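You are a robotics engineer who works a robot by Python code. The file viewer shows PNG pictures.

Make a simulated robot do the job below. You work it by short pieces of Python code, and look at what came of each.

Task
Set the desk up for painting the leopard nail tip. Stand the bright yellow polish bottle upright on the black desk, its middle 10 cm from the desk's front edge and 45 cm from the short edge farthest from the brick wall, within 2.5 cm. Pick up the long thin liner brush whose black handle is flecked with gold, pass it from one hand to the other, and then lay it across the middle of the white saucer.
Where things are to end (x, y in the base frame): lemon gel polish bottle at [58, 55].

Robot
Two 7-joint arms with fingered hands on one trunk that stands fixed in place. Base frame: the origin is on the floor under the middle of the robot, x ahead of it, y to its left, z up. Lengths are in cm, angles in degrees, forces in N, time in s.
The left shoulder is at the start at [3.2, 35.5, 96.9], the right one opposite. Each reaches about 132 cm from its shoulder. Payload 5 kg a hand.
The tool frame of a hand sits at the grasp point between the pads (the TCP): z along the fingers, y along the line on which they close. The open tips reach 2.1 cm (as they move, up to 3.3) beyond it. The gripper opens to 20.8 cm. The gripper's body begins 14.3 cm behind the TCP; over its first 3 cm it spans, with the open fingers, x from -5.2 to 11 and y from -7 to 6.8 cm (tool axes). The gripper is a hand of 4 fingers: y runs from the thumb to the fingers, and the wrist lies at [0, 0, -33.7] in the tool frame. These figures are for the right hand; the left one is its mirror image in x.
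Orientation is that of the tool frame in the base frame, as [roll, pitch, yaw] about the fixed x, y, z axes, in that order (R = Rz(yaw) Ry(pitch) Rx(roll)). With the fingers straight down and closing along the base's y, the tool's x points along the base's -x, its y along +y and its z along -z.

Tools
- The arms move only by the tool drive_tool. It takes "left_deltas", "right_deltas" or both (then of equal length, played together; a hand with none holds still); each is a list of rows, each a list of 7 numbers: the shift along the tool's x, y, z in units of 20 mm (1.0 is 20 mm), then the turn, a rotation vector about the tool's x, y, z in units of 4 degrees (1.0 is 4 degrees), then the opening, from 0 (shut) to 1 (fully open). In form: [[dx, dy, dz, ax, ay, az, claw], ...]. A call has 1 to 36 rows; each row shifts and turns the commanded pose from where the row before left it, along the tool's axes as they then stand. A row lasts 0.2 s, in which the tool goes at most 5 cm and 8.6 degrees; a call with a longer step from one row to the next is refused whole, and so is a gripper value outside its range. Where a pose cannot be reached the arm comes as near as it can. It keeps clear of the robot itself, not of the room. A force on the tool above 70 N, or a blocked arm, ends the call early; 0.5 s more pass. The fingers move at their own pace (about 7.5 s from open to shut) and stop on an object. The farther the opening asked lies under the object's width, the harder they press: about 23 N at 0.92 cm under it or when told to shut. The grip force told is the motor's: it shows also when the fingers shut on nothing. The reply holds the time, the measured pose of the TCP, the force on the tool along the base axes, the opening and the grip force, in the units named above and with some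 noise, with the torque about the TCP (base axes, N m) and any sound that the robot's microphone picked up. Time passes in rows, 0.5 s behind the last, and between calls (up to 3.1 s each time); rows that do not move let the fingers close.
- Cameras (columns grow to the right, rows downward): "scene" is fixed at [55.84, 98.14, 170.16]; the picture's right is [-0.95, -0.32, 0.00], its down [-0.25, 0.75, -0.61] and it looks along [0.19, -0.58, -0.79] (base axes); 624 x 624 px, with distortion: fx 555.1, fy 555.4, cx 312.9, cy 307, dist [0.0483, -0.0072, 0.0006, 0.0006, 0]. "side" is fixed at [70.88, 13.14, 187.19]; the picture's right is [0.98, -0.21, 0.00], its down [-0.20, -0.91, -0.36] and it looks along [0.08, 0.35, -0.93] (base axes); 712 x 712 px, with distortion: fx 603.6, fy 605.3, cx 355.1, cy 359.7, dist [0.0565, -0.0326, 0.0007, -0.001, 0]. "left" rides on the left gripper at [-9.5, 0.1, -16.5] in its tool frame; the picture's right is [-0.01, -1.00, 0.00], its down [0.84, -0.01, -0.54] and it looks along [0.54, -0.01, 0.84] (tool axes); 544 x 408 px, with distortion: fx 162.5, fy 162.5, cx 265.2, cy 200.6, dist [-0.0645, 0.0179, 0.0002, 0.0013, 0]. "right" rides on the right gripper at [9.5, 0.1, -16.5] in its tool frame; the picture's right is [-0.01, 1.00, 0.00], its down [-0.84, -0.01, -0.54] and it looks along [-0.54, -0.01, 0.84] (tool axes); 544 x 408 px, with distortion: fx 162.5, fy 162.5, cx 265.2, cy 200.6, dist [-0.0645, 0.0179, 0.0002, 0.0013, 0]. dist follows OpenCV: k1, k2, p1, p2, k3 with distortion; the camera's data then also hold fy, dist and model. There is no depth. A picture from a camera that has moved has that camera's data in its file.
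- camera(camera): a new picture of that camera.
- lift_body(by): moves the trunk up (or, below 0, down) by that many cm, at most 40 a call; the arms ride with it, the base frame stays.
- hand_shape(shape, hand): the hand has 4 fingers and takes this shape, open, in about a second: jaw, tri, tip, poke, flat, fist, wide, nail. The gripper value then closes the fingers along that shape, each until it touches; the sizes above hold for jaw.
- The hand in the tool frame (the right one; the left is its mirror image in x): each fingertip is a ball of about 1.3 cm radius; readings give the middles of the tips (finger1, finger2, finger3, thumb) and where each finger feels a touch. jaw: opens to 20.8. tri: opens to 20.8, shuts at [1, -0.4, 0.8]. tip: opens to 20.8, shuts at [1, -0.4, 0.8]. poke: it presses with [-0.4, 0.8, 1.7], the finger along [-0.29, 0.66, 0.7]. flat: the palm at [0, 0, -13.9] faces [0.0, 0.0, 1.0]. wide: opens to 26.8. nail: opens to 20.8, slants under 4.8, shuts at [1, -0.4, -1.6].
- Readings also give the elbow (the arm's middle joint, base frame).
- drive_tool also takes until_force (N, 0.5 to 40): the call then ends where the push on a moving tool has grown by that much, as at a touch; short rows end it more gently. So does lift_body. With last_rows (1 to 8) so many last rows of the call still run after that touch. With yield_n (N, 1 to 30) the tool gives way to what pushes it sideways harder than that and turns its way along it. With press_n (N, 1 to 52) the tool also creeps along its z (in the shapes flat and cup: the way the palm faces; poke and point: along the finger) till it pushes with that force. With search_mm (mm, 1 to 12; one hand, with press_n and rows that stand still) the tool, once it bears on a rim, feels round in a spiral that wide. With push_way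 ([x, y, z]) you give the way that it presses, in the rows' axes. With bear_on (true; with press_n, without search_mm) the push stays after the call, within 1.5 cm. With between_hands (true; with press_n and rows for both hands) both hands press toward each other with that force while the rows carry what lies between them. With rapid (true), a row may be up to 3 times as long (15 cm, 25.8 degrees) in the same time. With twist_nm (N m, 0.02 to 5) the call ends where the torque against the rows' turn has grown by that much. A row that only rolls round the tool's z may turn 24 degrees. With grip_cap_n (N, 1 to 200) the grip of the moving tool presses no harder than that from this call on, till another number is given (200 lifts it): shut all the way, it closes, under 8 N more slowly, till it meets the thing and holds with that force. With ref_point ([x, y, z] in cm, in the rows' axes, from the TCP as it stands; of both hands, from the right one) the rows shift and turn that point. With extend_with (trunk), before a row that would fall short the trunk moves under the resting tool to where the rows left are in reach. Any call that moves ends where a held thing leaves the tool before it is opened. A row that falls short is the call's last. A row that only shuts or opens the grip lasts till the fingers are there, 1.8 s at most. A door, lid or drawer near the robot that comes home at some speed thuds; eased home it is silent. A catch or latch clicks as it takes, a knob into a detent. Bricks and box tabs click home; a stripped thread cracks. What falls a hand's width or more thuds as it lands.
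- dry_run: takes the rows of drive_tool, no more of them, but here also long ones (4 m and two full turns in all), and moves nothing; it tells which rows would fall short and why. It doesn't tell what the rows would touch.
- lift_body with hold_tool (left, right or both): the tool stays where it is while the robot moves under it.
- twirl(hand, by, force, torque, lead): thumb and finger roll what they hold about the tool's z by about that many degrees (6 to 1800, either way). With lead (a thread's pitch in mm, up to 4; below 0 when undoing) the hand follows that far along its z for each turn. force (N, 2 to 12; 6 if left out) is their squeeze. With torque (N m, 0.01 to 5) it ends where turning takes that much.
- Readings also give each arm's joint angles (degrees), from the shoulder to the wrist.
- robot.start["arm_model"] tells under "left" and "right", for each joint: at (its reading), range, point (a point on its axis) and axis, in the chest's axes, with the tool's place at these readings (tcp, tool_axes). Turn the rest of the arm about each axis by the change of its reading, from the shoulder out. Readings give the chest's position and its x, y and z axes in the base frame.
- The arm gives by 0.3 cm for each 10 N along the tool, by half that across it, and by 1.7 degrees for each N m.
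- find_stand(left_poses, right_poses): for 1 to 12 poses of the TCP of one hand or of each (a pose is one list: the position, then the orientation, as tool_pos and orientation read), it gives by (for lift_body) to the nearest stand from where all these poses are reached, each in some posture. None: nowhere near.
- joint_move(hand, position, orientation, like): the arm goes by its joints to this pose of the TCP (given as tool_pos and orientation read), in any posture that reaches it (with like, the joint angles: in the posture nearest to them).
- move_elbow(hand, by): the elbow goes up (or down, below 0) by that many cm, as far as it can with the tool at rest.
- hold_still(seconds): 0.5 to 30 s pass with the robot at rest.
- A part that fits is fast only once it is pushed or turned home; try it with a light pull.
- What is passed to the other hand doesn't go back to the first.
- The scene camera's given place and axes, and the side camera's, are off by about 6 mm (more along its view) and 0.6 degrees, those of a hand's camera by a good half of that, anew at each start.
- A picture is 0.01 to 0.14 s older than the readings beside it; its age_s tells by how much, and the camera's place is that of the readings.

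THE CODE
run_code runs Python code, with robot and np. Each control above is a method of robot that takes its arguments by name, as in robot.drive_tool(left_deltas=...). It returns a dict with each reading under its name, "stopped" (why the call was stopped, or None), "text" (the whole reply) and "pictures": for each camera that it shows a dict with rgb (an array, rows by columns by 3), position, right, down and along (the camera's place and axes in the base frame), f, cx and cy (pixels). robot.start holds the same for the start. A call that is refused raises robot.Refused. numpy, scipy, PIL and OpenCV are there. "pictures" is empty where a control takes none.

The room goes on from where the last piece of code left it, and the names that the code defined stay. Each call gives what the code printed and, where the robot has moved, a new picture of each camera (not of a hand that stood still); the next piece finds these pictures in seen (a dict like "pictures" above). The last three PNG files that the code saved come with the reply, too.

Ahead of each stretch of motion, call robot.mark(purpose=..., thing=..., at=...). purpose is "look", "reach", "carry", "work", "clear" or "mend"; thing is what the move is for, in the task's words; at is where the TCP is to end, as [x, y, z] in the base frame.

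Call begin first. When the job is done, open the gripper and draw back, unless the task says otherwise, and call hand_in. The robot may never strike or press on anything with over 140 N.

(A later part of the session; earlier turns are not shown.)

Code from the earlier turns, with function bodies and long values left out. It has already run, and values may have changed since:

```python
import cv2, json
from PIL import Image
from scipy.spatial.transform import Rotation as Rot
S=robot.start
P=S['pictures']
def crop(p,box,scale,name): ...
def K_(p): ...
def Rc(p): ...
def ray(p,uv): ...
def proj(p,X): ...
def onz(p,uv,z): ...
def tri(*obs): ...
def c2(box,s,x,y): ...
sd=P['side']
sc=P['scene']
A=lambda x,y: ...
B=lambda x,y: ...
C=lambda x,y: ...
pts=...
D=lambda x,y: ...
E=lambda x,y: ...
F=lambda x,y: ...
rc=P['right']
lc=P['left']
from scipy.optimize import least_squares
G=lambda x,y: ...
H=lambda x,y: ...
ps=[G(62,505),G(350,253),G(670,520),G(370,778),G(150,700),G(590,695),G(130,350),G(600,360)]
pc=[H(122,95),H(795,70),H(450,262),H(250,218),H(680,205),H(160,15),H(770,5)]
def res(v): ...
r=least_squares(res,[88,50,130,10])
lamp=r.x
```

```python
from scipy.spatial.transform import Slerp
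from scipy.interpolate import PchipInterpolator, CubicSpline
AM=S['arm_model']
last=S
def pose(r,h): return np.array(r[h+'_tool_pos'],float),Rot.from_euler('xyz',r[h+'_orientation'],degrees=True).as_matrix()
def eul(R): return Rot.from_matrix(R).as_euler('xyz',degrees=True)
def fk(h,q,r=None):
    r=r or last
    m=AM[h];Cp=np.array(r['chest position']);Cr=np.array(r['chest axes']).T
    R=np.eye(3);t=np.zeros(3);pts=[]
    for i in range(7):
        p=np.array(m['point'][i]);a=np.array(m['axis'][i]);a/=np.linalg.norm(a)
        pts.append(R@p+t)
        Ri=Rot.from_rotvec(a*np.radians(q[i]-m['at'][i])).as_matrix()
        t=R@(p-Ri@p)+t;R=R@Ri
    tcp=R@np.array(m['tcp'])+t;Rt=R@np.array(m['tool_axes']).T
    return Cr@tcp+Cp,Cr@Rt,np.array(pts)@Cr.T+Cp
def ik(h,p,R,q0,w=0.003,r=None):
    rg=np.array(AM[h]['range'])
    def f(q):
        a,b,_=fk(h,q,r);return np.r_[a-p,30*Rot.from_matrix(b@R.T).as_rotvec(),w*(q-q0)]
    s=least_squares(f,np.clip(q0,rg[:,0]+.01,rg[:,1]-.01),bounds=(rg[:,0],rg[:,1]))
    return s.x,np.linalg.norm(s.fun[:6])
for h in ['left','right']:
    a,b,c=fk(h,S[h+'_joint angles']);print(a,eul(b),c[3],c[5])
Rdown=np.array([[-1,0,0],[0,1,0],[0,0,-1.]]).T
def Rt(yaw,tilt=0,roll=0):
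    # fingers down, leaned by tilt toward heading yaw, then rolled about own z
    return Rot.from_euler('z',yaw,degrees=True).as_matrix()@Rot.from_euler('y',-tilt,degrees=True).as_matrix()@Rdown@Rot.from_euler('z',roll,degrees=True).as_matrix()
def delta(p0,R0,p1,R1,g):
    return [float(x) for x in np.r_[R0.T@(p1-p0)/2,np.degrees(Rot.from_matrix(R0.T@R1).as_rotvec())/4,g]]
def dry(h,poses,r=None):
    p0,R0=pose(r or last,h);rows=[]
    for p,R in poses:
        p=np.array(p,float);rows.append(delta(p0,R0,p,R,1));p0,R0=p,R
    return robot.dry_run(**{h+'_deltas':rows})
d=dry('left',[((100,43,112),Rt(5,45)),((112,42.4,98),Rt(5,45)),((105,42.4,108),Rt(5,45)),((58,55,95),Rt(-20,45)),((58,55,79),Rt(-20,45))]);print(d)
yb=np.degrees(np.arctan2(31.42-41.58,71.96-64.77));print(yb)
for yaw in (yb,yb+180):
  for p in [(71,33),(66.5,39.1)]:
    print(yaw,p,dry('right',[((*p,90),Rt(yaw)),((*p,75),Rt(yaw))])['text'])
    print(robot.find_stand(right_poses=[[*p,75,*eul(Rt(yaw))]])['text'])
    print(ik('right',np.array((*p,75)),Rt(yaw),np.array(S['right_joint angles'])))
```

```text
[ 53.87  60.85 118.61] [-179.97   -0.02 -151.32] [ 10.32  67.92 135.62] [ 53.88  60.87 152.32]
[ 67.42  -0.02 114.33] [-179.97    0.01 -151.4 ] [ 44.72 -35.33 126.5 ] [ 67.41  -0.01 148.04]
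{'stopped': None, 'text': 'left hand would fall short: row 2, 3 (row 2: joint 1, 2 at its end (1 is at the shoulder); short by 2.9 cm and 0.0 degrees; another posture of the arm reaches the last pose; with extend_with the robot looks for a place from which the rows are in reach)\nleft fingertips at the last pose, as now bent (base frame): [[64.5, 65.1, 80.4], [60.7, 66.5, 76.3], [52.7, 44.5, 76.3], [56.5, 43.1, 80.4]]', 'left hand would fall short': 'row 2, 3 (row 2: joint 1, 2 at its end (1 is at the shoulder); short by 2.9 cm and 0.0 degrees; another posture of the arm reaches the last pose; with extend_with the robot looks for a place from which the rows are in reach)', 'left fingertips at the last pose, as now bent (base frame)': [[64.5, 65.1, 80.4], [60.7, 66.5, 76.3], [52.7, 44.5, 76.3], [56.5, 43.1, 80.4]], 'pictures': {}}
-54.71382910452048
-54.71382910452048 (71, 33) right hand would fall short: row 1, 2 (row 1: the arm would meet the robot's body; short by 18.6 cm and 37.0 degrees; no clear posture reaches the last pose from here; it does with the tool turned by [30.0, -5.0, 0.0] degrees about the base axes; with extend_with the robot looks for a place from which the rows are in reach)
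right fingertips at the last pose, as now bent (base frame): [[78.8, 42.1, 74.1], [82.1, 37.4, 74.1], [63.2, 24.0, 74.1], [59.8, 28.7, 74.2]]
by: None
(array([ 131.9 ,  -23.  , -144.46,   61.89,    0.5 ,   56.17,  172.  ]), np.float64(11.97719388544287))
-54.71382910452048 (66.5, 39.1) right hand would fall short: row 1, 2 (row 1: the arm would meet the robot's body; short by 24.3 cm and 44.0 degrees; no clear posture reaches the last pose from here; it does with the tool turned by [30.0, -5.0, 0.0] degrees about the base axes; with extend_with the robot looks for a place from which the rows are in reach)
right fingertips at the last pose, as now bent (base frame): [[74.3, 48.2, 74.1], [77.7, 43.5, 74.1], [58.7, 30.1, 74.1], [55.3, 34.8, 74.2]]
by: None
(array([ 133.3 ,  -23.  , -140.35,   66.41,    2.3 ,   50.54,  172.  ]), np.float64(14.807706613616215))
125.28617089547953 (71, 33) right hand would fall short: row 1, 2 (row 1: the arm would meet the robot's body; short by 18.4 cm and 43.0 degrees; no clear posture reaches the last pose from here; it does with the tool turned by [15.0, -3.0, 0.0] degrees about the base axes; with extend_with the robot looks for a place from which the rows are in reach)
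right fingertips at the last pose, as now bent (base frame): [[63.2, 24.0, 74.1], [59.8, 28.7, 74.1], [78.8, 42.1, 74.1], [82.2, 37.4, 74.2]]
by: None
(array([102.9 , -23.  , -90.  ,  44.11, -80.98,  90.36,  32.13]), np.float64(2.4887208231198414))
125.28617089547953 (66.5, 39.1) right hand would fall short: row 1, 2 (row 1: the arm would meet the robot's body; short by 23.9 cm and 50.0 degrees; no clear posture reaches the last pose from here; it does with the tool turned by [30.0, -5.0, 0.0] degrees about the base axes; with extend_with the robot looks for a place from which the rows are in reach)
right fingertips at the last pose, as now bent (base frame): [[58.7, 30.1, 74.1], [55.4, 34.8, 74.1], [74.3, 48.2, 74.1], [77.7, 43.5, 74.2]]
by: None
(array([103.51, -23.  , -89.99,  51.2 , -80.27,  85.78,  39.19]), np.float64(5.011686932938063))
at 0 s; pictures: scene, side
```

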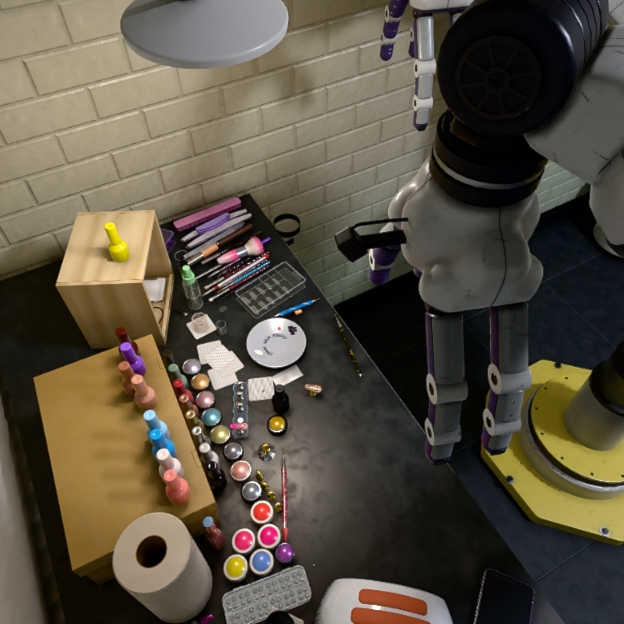

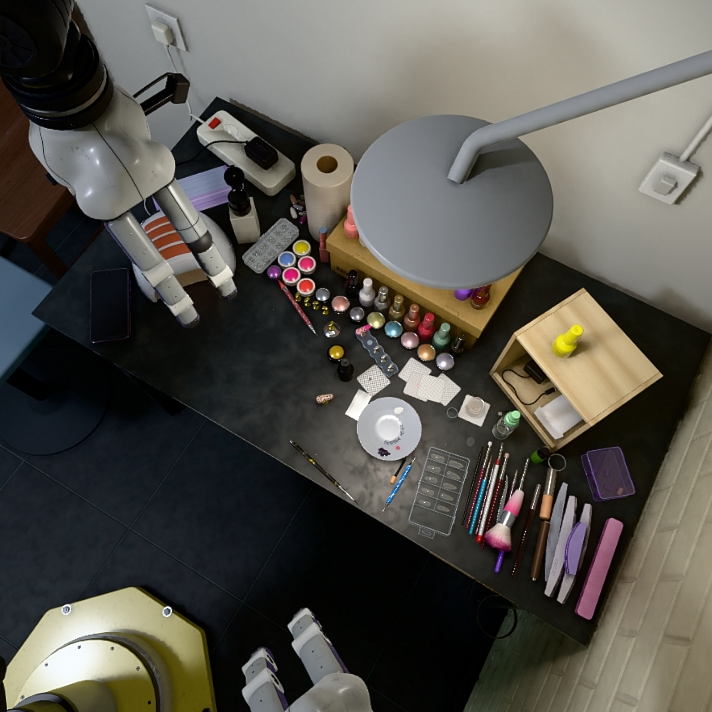

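```python
qL=np.array(S['left_joint angles']);qR=np.array(S['right_joint angles'])
short=lambda d:d['text'].split('\n')[0][:230]
print('RIGHT saucer')
for tilt in (40,45,50,55,60,70):
  for yaw in (45,60):
    for roll in (0,180):
      R=Rt(yaw,tilt,roll);p=np.array([83.3,39.8,77.5])
      q,e=ik('right',p,R,qR if roll==0 else np.array([110,-20,-90,50,-60,60,-30.]))
      print(tilt,yaw,roll,q,round(e,1),fk('right',q)[2][3],short(dry('right',[(p+[-10,-10,20],R),(p,R)])))
print('LEFT bottle')
for tilt in (45,55,65,75):
  for yaw in (-20,0,20):
      R=Rt(yaw,tilt);p=np.array([111.8,42.4,97.])
      q,e=ik('left',p,R,qL)
      print(tilt,yaw,q,round(e,1),fk('left',q)[2][3],short(dry('left',[(p+[-10,0,10],R),(p,R)])))
```

```text
RIGHT saucer
40 45 0 [ 102.17  -14.05  -95.46   60.08 -100.65   53.65  126.28] 0.0 [ 51.11 -19.58 104.3 ] every row is in reach
40 45 180 [ 110.8   -15.87 -108.84   60.06  -85.88   44.46  -53.03] 0.0 [ 49.24 -18.23 110.46] right hand would fall short: row 1, 2 (row 1: joint 3, 7 at its end (1 is at the shoulder); short by 15.7 cm and 76.0 degrees; another posture of the arm reaches the last pose; with extend_with the robot looks for a place from whi
40 60 0 [ 98.83 -11.82 -91.02  56.96 -91.02  51.88 101.21] 0.0 [ 52.02 -21.47 101.84] every row is in reach
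40 60 180 [ 104.71  -12.44 -101.     56.95  -79.61   45.66  -79.45] 0.0 [ 51.24 -21.   106.16] right hand would fall short: row 1, 2 (row 1: joint 3, 7 at its end (1 is at the shoulder); short by 14.2 cm and 63.0 degrees; another posture of the arm reaches the last pose; with extend_with the robot looks for a place from whi
45 45 0 [ 100.2   -11.25  -94.56   65.94 -109.57   50.82  132.63] 0.0 [ 52.05 -21.97 102.8 ] every row is in reach
45 45 180 [ 111.73  -13.83 -110.99   65.92  -93.77   38.62  -43.81] 0.0 [ 49.63 -20.   111.27] right hand would fall short: row 1, 2 (row 1: joint 3, 7 at its end (1 is at the shoulder); short by 15.1 cm and 72.0 degrees; another posture of the arm reaches the last pose; with extend_with the robot looks for a place from whi
45 60 0 [ 97.22  -8.62 -90.87  62.76 -96.48  46.73 105.71] 0.0 [ 52.85 -24.23 100.53] every row is in reach
45 60 180 [ 104.77   -9.52 -102.7    62.76  -83.85   38.64  -74.24] 0.0 [ 51.92 -23.54 106.24] right hand would fall short: row 1, 2 (row 1: joint 3, 7 at its end (1 is at the shoulder); short by 12.9 cm and 57.0 degrees; another posture of the arm reaches the last pose; with extend_with the robot looks for a place from whi
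50 45 0 [  97.18   -8.87  -92.81   70.81 -119.67   49.31  138.27] 0.0 [ 52.81 -24.02 100.37] every row is in reach
50 45 180 [ 110.45  -11.6  -110.52   70.79 -106.48   36.04  -33.43] 0.0 [ 50.47 -21.89 110.43] right hand would fall short: row 1, 2 (row 1: joint 3, 7 at its end (1 is at the shoulder); short by 13.3 cm and 64.0 degrees; another posture of the arm reaches the last pose; with extend_with the robot looks for a place from whi
50 60 0 [  95.13   -5.92  -90.38   67.54 -103.04   42.14  110.29] 0.0 [ 53.43 -26.6   98.77] every row is in reach
50 60 180 [ 105.03   -7.26 -105.02   67.54  -89.34   31.49  -67.77] 0.0 [ 52.33 -25.54 106.42] right hand would fall short: row 1, 2 (row 1: joint 3, 7 at its end (1 is at the shoulder); short by 11.6 cm and 51.0 degrees; another posture of the arm reaches the last pose; with extend_with the robot looks for a place from whi
55 45 0 [  93.32   -6.9   -90.54   74.82 -130.1    48.61  142.81] 0.0 [ 53.31 -25.74  97.17] every row is in reach
55 45 180 [ 105.62   -8.7  -106.09   74.81 -121.95   37.83  -25.79] 0.0 [ 51.99 -24.31 106.8 ] right hand would fall short: row 1, 2 (row 1: joint 3, 7 at its end (1 is at the shoulder); short by 10.4 cm and 50.0 degrees; another posture of the arm reaches the last pose; with extend_with the robot looks for a place from whi
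55 60 0 [  92.15   -3.64  -88.97   71.45 -110.99   38.48  114.69] 0.0 [ 53.79 -28.6   96.24] every row is in reach
55 60 180 [ 104.98   -5.46 -107.14   71.45  -98.24   24.99  -58.62] 0.0 [ 52.66 -27.16 106.31] right hand would fall short: row 1, 2 (row 1: joint 3, 7 at its end (1 is at the shoulder); short by 8.3 cm and 37.0 degrees; another posture of the arm reaches the last pose; with extend_with the robot looks for a place from whic
60 45 0 [  89.     -5.32  -88.17   78.06 -140.28   48.09  146.3 ] 0.0 [ 53.46 -27.12  93.53] every row is in reach
60 45 180 [  99.74   -6.22 -101.24   78.04 -135.66   40.32  -21.39] 0.0 [ 53.15 -26.4  102.1 ] every row is in reach
60 60 0 [  87.95   -1.81  -86.22   74.58 -119.89   35.95  118.16] 0.0 [ 53.82 -30.23  92.69] every row is in reach
60 60 180 [ 100.38   -2.85 -103.23   74.58 -113.72   23.89  -49.68] 0.0 [ 53.55 -29.4  102.59] every row is in reach
70 45 0 [  79.79   -3.28  -83.69   82.33 -159.6    46.04  151.14] 0.0 [ 52.62 -28.94  85.74] every row is in reach
70 45 180 [  88.1    -3.09  -93.39   82.32 -158.53   42.84  -16.93] 0.0 [ 53.66 -29.1   92.38] every row is in reach
70 60 0 [  76.78    0.09  -77.85   78.66 -136.5    32.13  119.86] 0.0 [ 52.37 -31.99  83.44] every row is in reach
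70 60 180 [  85.05    1.05  -88.78   78.66 -138.1    26.02  -46.55] 0.0 [ 53.73 -32.76  89.94] every row is in reach
LEFT bottle
45 -20 [-59.98 147.    62.89  53.81 -61.85  49.57 -94.76] 0.0 [ 43.56  60.49 115.62] every row is in reach
45 0 [-65.64 147.    78.23  60.59 -96.33  59.19 -58.58] 0.0 [ 45.04  60.22 112.49] every row is in reach
45 20 [ -66.    147.     78.94   67.8  -111.49   66.72  -31.83] 3.4 [ 45.13  60.21 112.26] left hand would fall short: row 2 (row 2: joint 1, 2 at its end (1 is at the shoulder); short by 12.3 cm and 0.0 degrees; another posture of the arm reaches the last pose; with extend_with the robot looks for a place from which th
55 -20 [-53.2  144.04  48.16  65.37 -53.45  29.78 -94.52] 0.0 [ 40.11  63.2  118.67] every row is in reach
55 0 [-52.45 147.    50.58  72.11 -94.6   37.35 -42.25] 0.0 [ 40.92  60.86 120.07] every row is in reach
55 20 [ -66.    147.     75.89   72.45 -121.89   64.3   -22.56] 1.4 [ 45.18  60.25 112.08] left hand would fall short: row 2 (row 2: joint 1, 2 at its end (1 is at the shoulder); short by 3.8 cm and 0.0 degrees; another posture of the arm reaches the last pose; with extend_with the robot looks for a place from which the
65 -20 [-53.27 139.71  47.    73.39 -62.59  15.34 -87.09] 0.0 [ 38.3   66.4  117.33] every row is in reach
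65 0 [ -51.64  144.39   47.24   80.35 -120.27   31.    -17.7 ] 0.0 [ 39.64  62.97 119.72] every row is in reach
65 20 [ -66.    147.     71.67   77.29 -134.28   62.91  -11.03] 0.1 [ 45.24  60.31 111.82] every row is in reach
75 -20 [-49.24 141.95  33.57  78.58 -64.76  -5.16 -78.72] 0.0 [ 37.72  65.3  119.78] every row is in reach
75 0 [ -60.48  138.04   58.7    85.78 -148.09   35.81   -2.83] 0.0 [ 39.78  67.23 113.02] every row is in reach
75 20 [ -64.12  147.     63.42   82.43 -147.19   61.52    3.52] 0.0 [ 44.81  60.48 112.69] every row is in reach
at 0 s; pictures: scene, side
```

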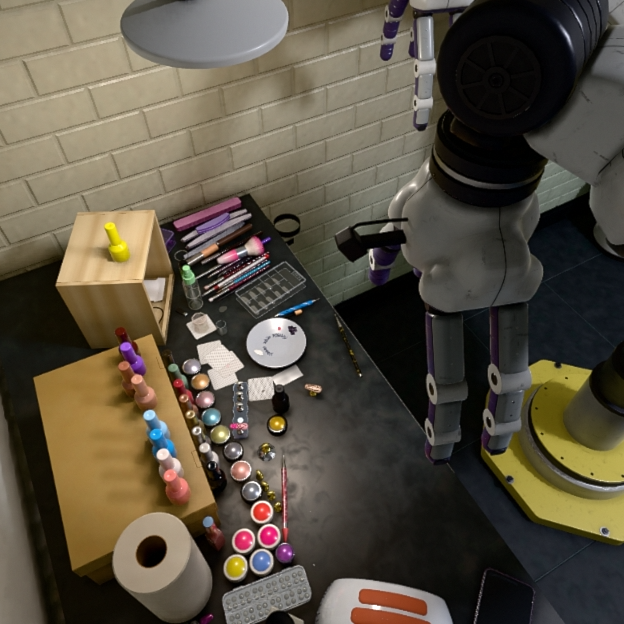

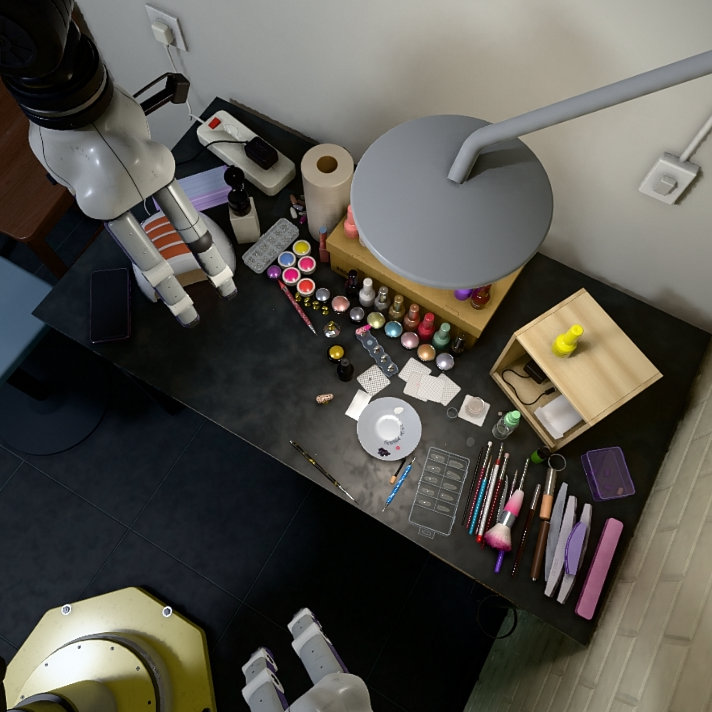

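```python
robot.mark(purpose='reach',thing='liner brush',at=list(S['right_tool_pos']))
last=robot.hand_shape(shape='tip',hand='right');print(last['text'])
p=robot.camera(camera='right')['pictures']['right'];crop(p,(0,0,544,408),2,'a.png')
```

```text
time_s: 0.9
left_tool_pos: [53.97, 60.87, 118.89]
left_orientation: [-180.0, -0.1, -151.4]
left_wrist_force: [-0.4, 0.2, -0.6]
left_moment: [0.03, 0.01, 0.0]
left_opening: 20.78
left_grasp_force: 0.0
left_shape: jaw
left_fingertips: [[-2.85, 11.77, 0.8], [2.82, 11.7, 0.88], [2.93, -11.67, 0.83], [-2.92, -11.64, 0.78]]
left_joint angles: [-2.7, 138.8, 24.5, 81.0, -41.8, 107.4, -48.9]
left_elbow: [10.61, 67.96, 135.82]
right_tool_pos: [67.57, -0.04, 114.52]
right_orientation: [-180.0, 0.0, -151.3]
right_wrist_force: [0.4, 0.3, 0.3]
right_moment: [0.02, -0.01, 0.01]
right_opening: 20.79
right_grasp_force: 0.0
right_shape: tip
right_fingertips: [[2.92, 11.55, 0.86], [-2.82, 11.6, 0.98], [-2.88, -11.67, 0.88], [2.9, -11.67, 0.81]]
right_joint angles: [127.9, 3.9, -83.0, 57.4, -63.2, 115.2, 123.2]
right_elbow: [44.82, -35.12, 126.65]
trunk travel left (down, up): [-34.8, 27.3]
chest position: [1.18, -0.02, 96.86]
chest axes: [[0.9988, 0.0, -0.0492], [0.0, 1.0, 0.0], [0.0492, 0.0, 0.9988]]
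at 1 s; pictures: scene, side, a.png
```

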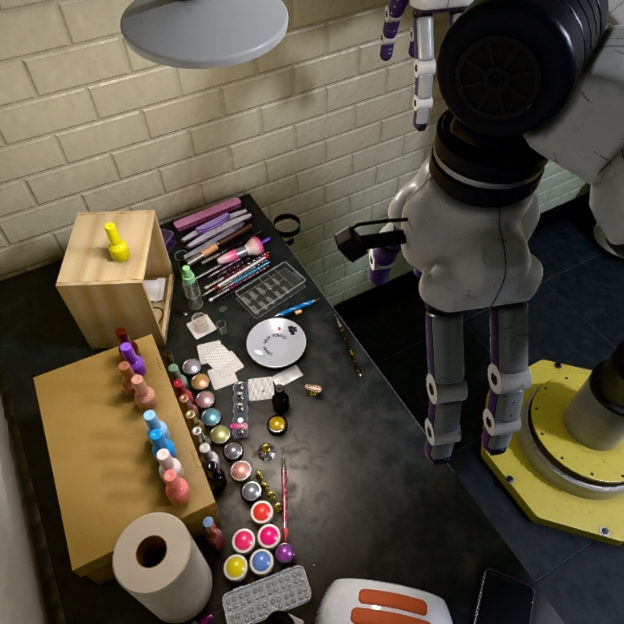

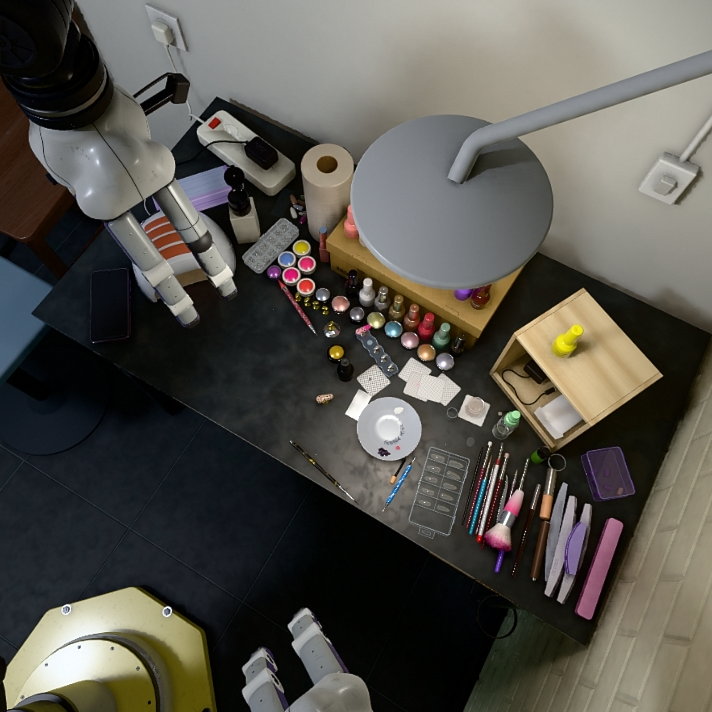

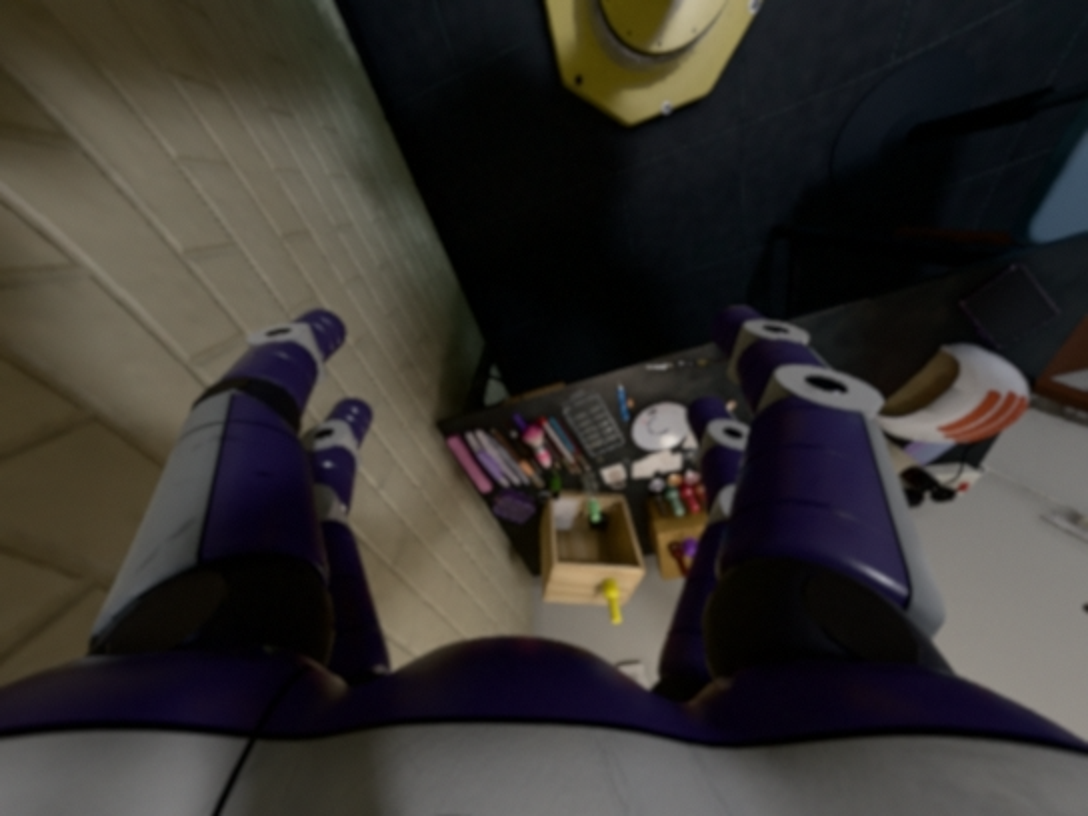

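```python
def path(start,wps,n=None,vmax=4.0,wmax=7.0,ease=(True,True)):
    ps=np.array([start[0]]+[np.array(w[0],float) for w in wps]);Rs=[start[1]]+[w[1] for w in wps]
    qs=[Rot.from_matrix(R).as_quat() for R in Rs]
    for i in range(1,len(qs)):
        if qs[i]@qs[i-1]<0: qs[i]=-qs[i]
    cost=lambda a,Ra,b,Rb:max(np.linalg.norm(b-a)/vmax,np.degrees(Rot.from_matrix(Ra.T@Rb).magnitude())/wmax,1e-6)
    u=np.r_[0,np.cumsum([cost(ps[i],Rs[i],ps[i+1],Rs[i+1]) for i in range(len(wps))])]
    fp=PchipInterpolator(u,ps);fq=PchipInterpolator(u,np.array(qs))
    uu=np.linspace(0,u[-1],300);PP=fp(uu);RR=Rot.from_quat(fq(uu)).as_matrix()
    L=np.r_[0,np.cumsum([cost(PP[i],RR[i],PP[i+1],RR[i+1]) for i in range(299)])]
    if n is None: n=int(np.ceil(L[-1]+1.5*sum(ease)))
    k=np.arange(n);w=np.ones(n)
    if ease[0]: w=np.minimum(w,(k+1)/4)
    if ease[1]: w=np.minimum(w,(n-k)/4)
    s=np.interp(np.cumsum(w)/w.sum()*L[-1],L,uu)
    return list(zip(fp(s),Rot.from_quat(fq(s)).as_matrix()))
def rows_of(start,pl,g):
    gs=np.broadcast_to(g,len(pl));rows=[];p0,R0=start
    for (p,R),gi in zip(pl,gs): rows.append(delta(p0,R0,p,R,gi));p0,R0=p,R
    return rows
def lampd(X):
    dr=max(np.linalg.norm(X[:2]-lamp[:2])-9.2,0);dz=max(139.5-X[2],X[2]-150,0);return np.hypot(dr,dz)
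def show(r,hs=('left','right')):
    print('stopped:',r['stopped'])
    for l in r['text'].split('\n'):
        if not any(l.startswith(h+'_') for h in ('left','right') if h not in hs) and not l.startswith('chest axes') and not l.startswith('trunk'): print(l)
bot=np.array([111.8,42.3,100.2])
Rg=Rt(-15,50);offL=np.array([-1,-.4,.8])
pg=bot-Rg@offL;pre=pg-Rg[:,2]*6.5
st=pose(last,'left')
pl=path(st,[((78,54,107),Rt(-3,42)),(pre,Rg)],n=25)
print(pre,[round(lampd(p-33.7*R[:,2]),1) for p,R in pl],[round(lampd(p+R@[-11,0,-17]),1) for p,R in pl])
rows=rows_of(st,pl,0.27)
print(robot.dry_run(left_deltas=rows+rows_of(pl[-1],[(pg,Rg),(pg+[-8,2,4],Rg),(np.array([75,50,100.]),Rt(-35,50)),(np.array([58,55,88.]),Rt(-50,50)),(np.array([58,55,80.5]),Rt(-50,50)),(np.array([55,58,92.]),Rt(-50,40)),(np.array([67,39,88.]),Rt(yb,0)),(np.array([67,39,74.5]),Rt(yb,0))],.27))['text'])
print(np.array(rows))
```

```text
[105.88  44.3  104.13] [np.float64(27.6), np.float64(27.7), np.float64(27.9), np.float64(28.2), np.float64(28.6), np.float64(28.9), np.float64(29.1), np.float64(29.1), np.float64(28.9), np.float64(28.3), np.float64(27.5), np.float64(26.4), np.float64(24.9), np.float64(23.2), np.float64(21.6), np.float64(20.0), np.float64(18.5), np.float64(17.2), np.float64(16.0), np.float64(15.0), np.float64(14.3), np.float64(13.8), np.float64(13.7), np.float64(13.7), np.float64(13.7)] [np.float64(22.8), np.float64(22.2), np.float64(21.4), np.float64(20.4), np.float64(19.5), np.float64(18.6), np.float64(17.9), np.float64(17.2), np.float64(16.5), np.float64(15.8), np.float64(15.2), np.float64(14.6), np.float64(14.1), np.float64(13.7), np.float64(13.7), np.float64(14.0), np.float64(14.5), np.float64(14.9), np.float64(15.2), np.float64(15.5), np.float64(15.7), np.float64(16.0), np.float64(16.3), np.float64(16.6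), np.float64(16.7)]
every row is in reach
left fingertips at the last pose, as now bent (base frame): [[78.3, 43.4, 73.6], [74.9, 48.2, 73.6], [55.8, 34.6, 73.6], [59.2, 29.9, 73.6]]
[[-0.15 -0.14  0.14  0.06 -0.25  0.17  0.27]
 [-0.3  -0.27  0.29  0.13 -0.5   0.34  0.27]
 [-0.44 -0.4   0.46  0.19 -0.75  0.52  0.27]
 [-0.59 -0.52  0.64  0.26 -1.    0.69  0.27]
 [-0.59 -0.5   0.69  0.27 -1.    0.69  0.27]
 [-0.59 -0.49  0.75  0.27 -1.    0.69  0.27]
 [-0.61 -0.48  0.81  0.27 -1.    0.69  0.27]
 [-0.63 -0.48  0.89  0.28 -0.99  0.7   0.27]
 [-0.68 -0.49  0.99  0.29 -0.98  0.7   0.27]
 [-0.74 -0.49  1.1   0.29 -0.94  0.69  0.27]
 [-0.75 -0.45  1.11  0.26 -0.79  0.62  0.27]
 [-0.78 -0.42  1.11  0.23 -0.62  0.53  0.27]
 [-0.83 -0.38  1.09  0.2  -0.43  0.43  0.27]
 [-0.85 -0.35  1.08  0.19 -0.31  0.37  0.27]
 [-0.85 -0.33  1.09  0.21 -0.29  0.34  0.27]
 [-0.84 -0.3   1.1   0.22 -0.27  0.31  0.27]
 [-0.84 -0.28  1.11  0.22 -0.24  0.28  0.27]
 [-0.84 -0.25  1.11  0.22 -0.22  0.24  0.27]
 [-0.85 -0.23  1.12  0.22 -0.19  0.2   0.27]
 [-0.86 -0.2   1.11  0.21 -0.17  0.16  0.27]
 [-0.87 -0.18  1.11  0.2  -0.14  0.11  0.27]
 [-0.88 -0.16  1.1   0.19 -0.11  0.06  0.27]
 [-0.67 -0.11  0.82  0.13 -0.07  0.01  0.27]
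 [-0.45 -0.07  0.54  0.08 -0.03 -0.01  0.27]
 [-0.23 -0.03  0.27  0.04 -0.01 -0.01  0.27]]
at 1 s; pictures: scene, side
```

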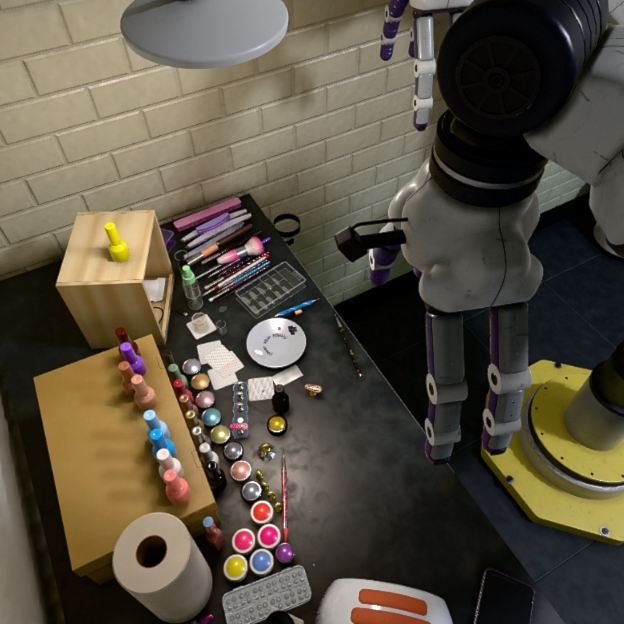

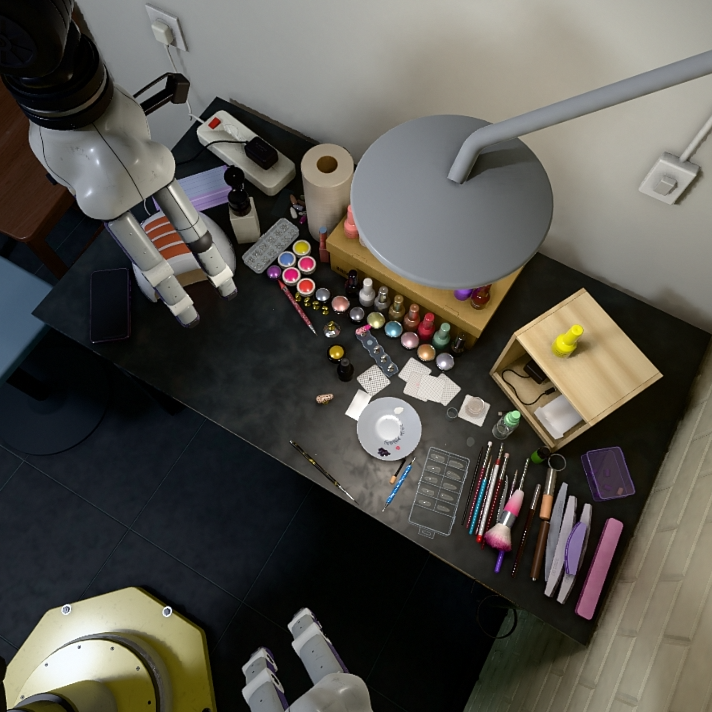

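```python
robot.mark(purpose='reach',thing='bright yellow polish bottle',at=[float(x) for x in pg])
last=robot.hand_shape(shape='tip',hand='left')
last=robot.drive_tool(left_deltas=rows);show(last,['left'])
print(list(last['pictures']))
```

```text
stopped: None
time_s: 7.3
left_tool_pos: [105.93, 44.34, 104.23]
left_orientation: [-179.9, 49.9, 164.9]
left_wrist_force: [-0.5, -0.5, -0.5]
left_moment: [0.0, -0.03, 0.01]
left_opening: 5.54
left_grasp_force: 0.2
left_shape: tip
left_fingertips: [[-2.93, 3.98, 0.91], [2.83, 4.01, 0.85], [2.87, -4.02, 0.89], [-2.9, -4.15, 0.81]]
left_joint angles: [-44.2, 142.6, 46.9, 70.4, -60.7, 40.2, -82.2]
left_elbow: [35.94, 64.32, 123.85]
left joints allow a turn about the tool's z of: [90.0, -260.0]
chest position: [1.16, -0.02, 96.85]
[]
at 7 s; pictures: scene, left, side
```

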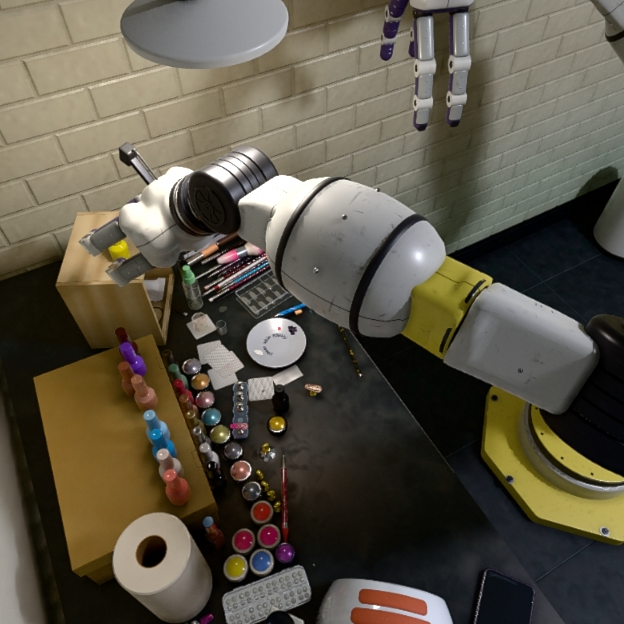

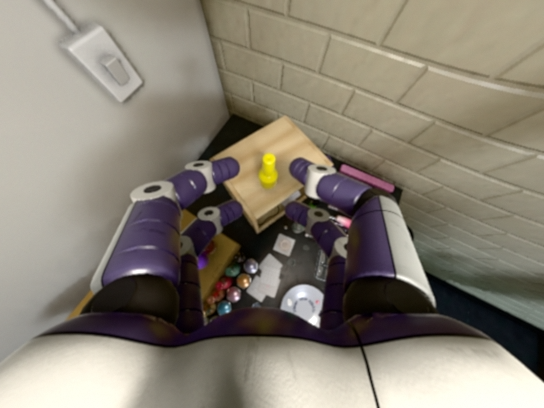

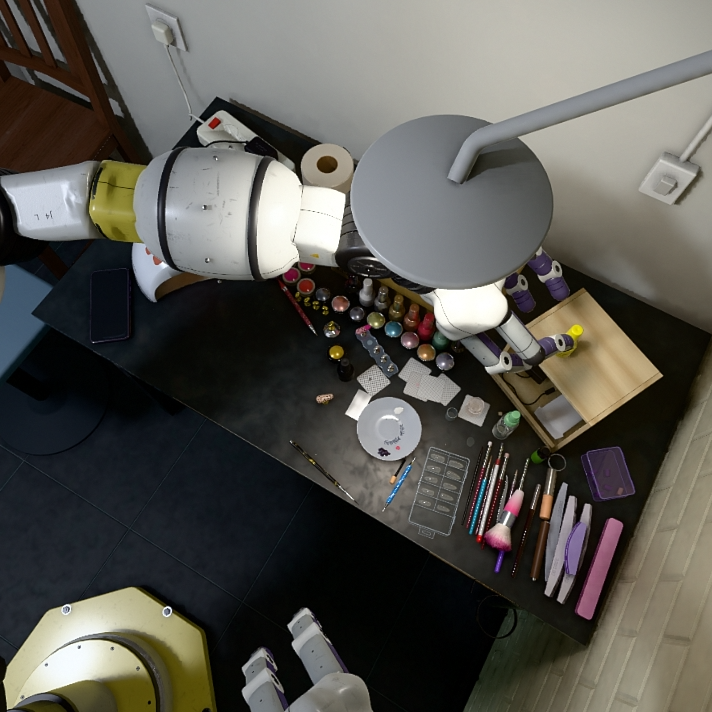

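```python
from PIL import ImageDraw
def over(p,box,scale,name,pts=(),lines=(),gain=1):
    a=p['rgb']
    if gain!=1: a=(255*(a/255.)**(1/gain)).astype(np.uint8)
    im=Image.fromarray(a).crop(box);im=im.resize((int(im.width*scale),int(im.height*scale)),Image.BICUBIC);d=ImageDraw.Draw(im)
    T=lambda X:(proj(p,X)+.5-np.array(box[:2]))*scale-.5
    for X in pts:
        u,v=T(X)[0];d.line([u-6,v,u+6,v],fill='red');d.line([u,v-6,u,v+6],fill='red')
    for Ln in lines: d.line([tuple(x) for x in T(Ln)],fill=(0,255,255))
    im.save(name)
def circ(c,r,n=(0,0,1)):
    n=np.array(n,float);n/=np.linalg.norm(n);a=np.cross(n,[.3,.5,.1]);a/=np.linalg.norm(a);b=np.cross(n,a);t=np.linspace(0,2*np.pi,40)[:,None]
    return np.array(c)+r*(a*np.cos(t)+b*np.sin(t))
def tips(r,h):
    p,R=pose(r,h);return np.array(r[h+'_fingertips'])@R.T+p
def balls(p,r,h): return [circ(t,1.3,t-p['position']) for t in tips(r,h)]
def snap(c,n=4):
    ps=[robot.camera(camera=c)['pictures'][c] for i in range(n)];q=dict(ps[0]);q['rgb']=np.mean([x['rgb'] for x in ps],0).round().astype(np.uint8);return q
l1=snap('left');s1=snap('side');c1=snap('scene');r1=last
bl=[circ((111.85,42.4,94.4),1.65),circ((111.85,42.4,97.6),1.65),circ((111.85,42.4,102.2),.8)]
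over(l1,(205,130,325,240),9,'a.png',lines=bl+balls(l1,last,'left'),pts=[(105.24,46.81,94.43),(119.23,52.25,94.47),(126.32,34.59,94.31)])
over(s1,(480,250,610,380),8,'b.png',lines=bl+balls(s1,last,'left'))
over(sc,(90,210,150,270),16,'c.png',lines=bl)
print(robot.camera(camera='left')['text'][:200])
```

```text
taken
at 7 s; pictures: a.png, b.png, c.png
```

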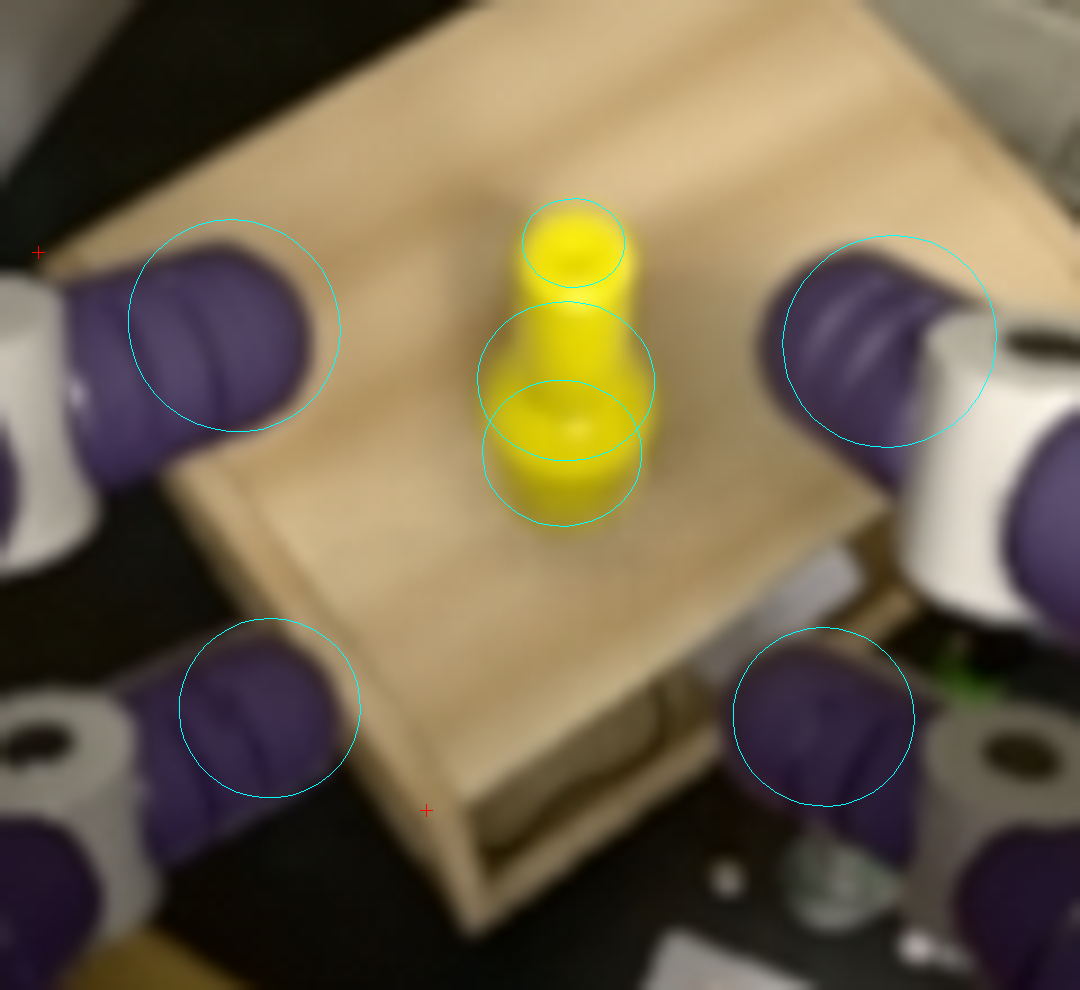

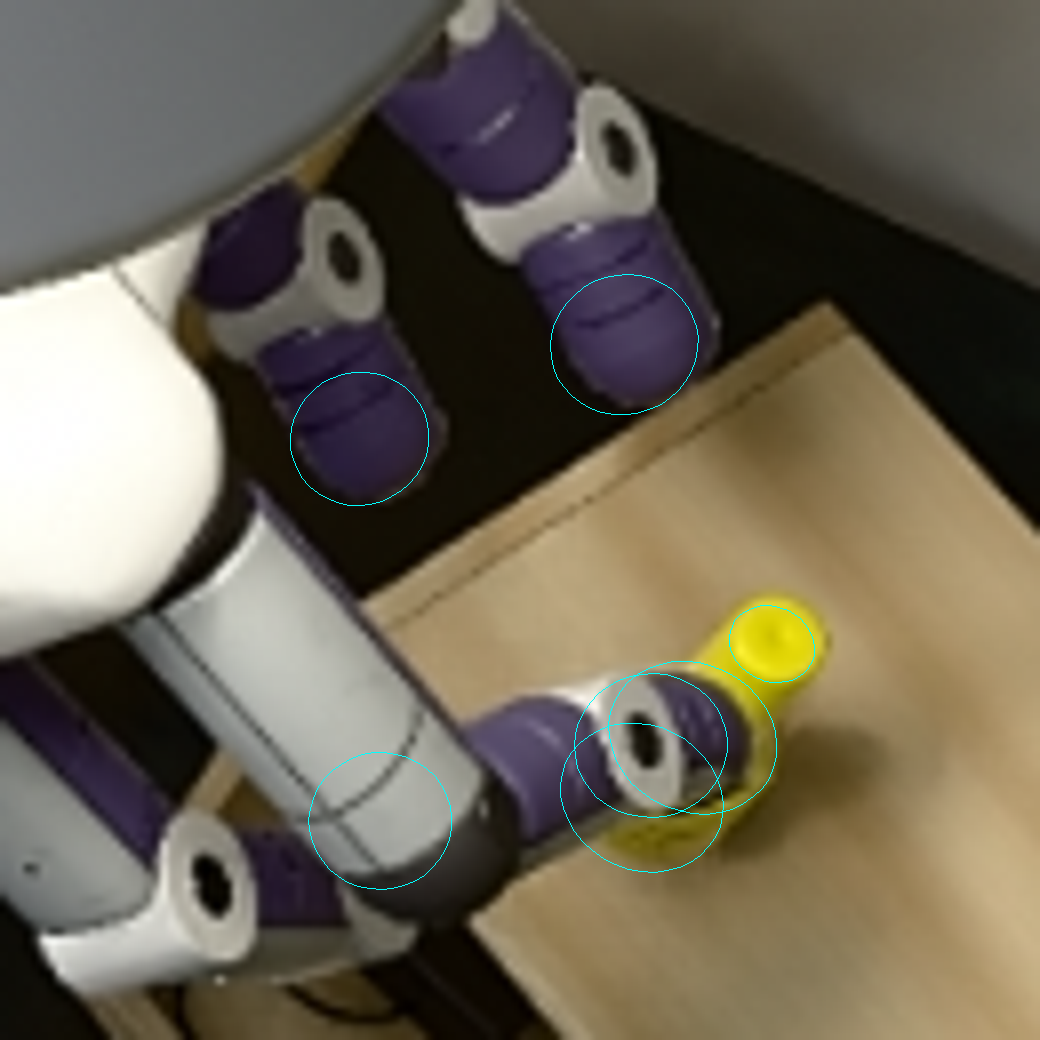

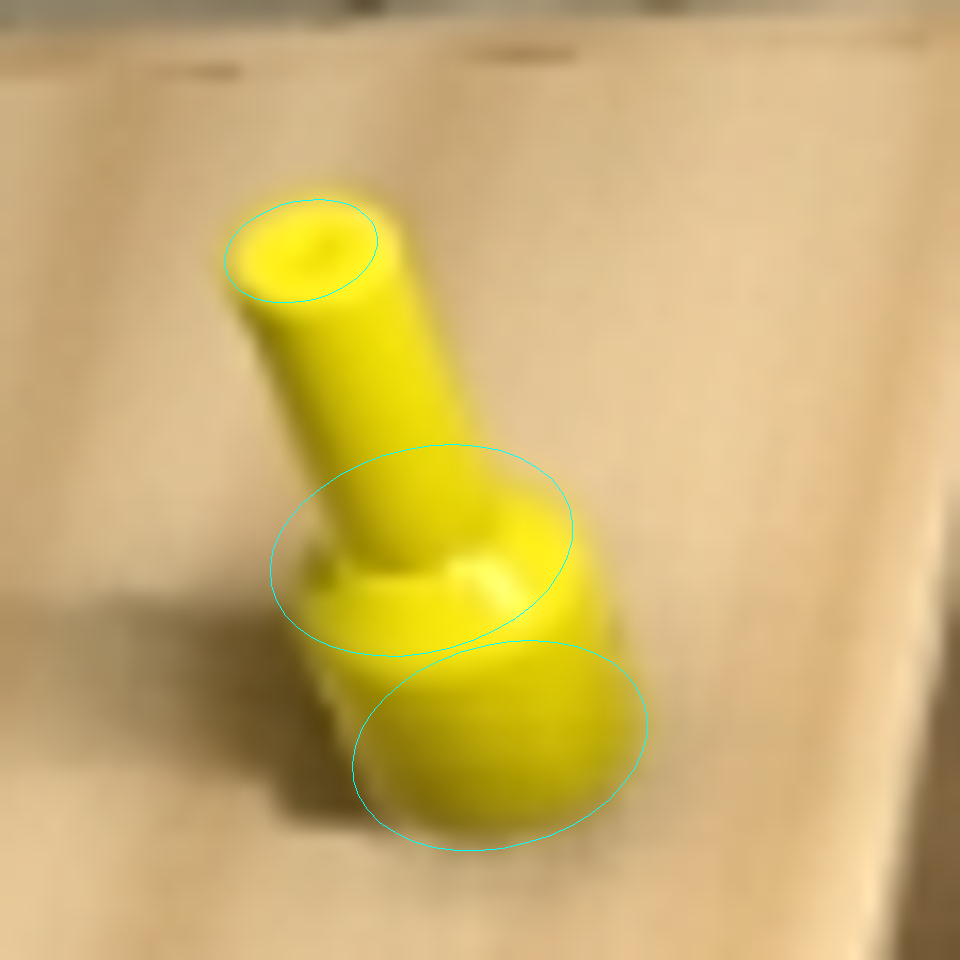

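```python
over(l1,(200,105,350,325),5,'a.png')
over(c1,(370,0,490,140),7,'b.png',lines=balls(c1,last,'right'))
over(s1,(225,595,345,712),8,'c.png',lines=balls(s1,last,'right'),gain=1.6)
```

```text
at 7 s; pictures: a.png, b.png, c.png
```

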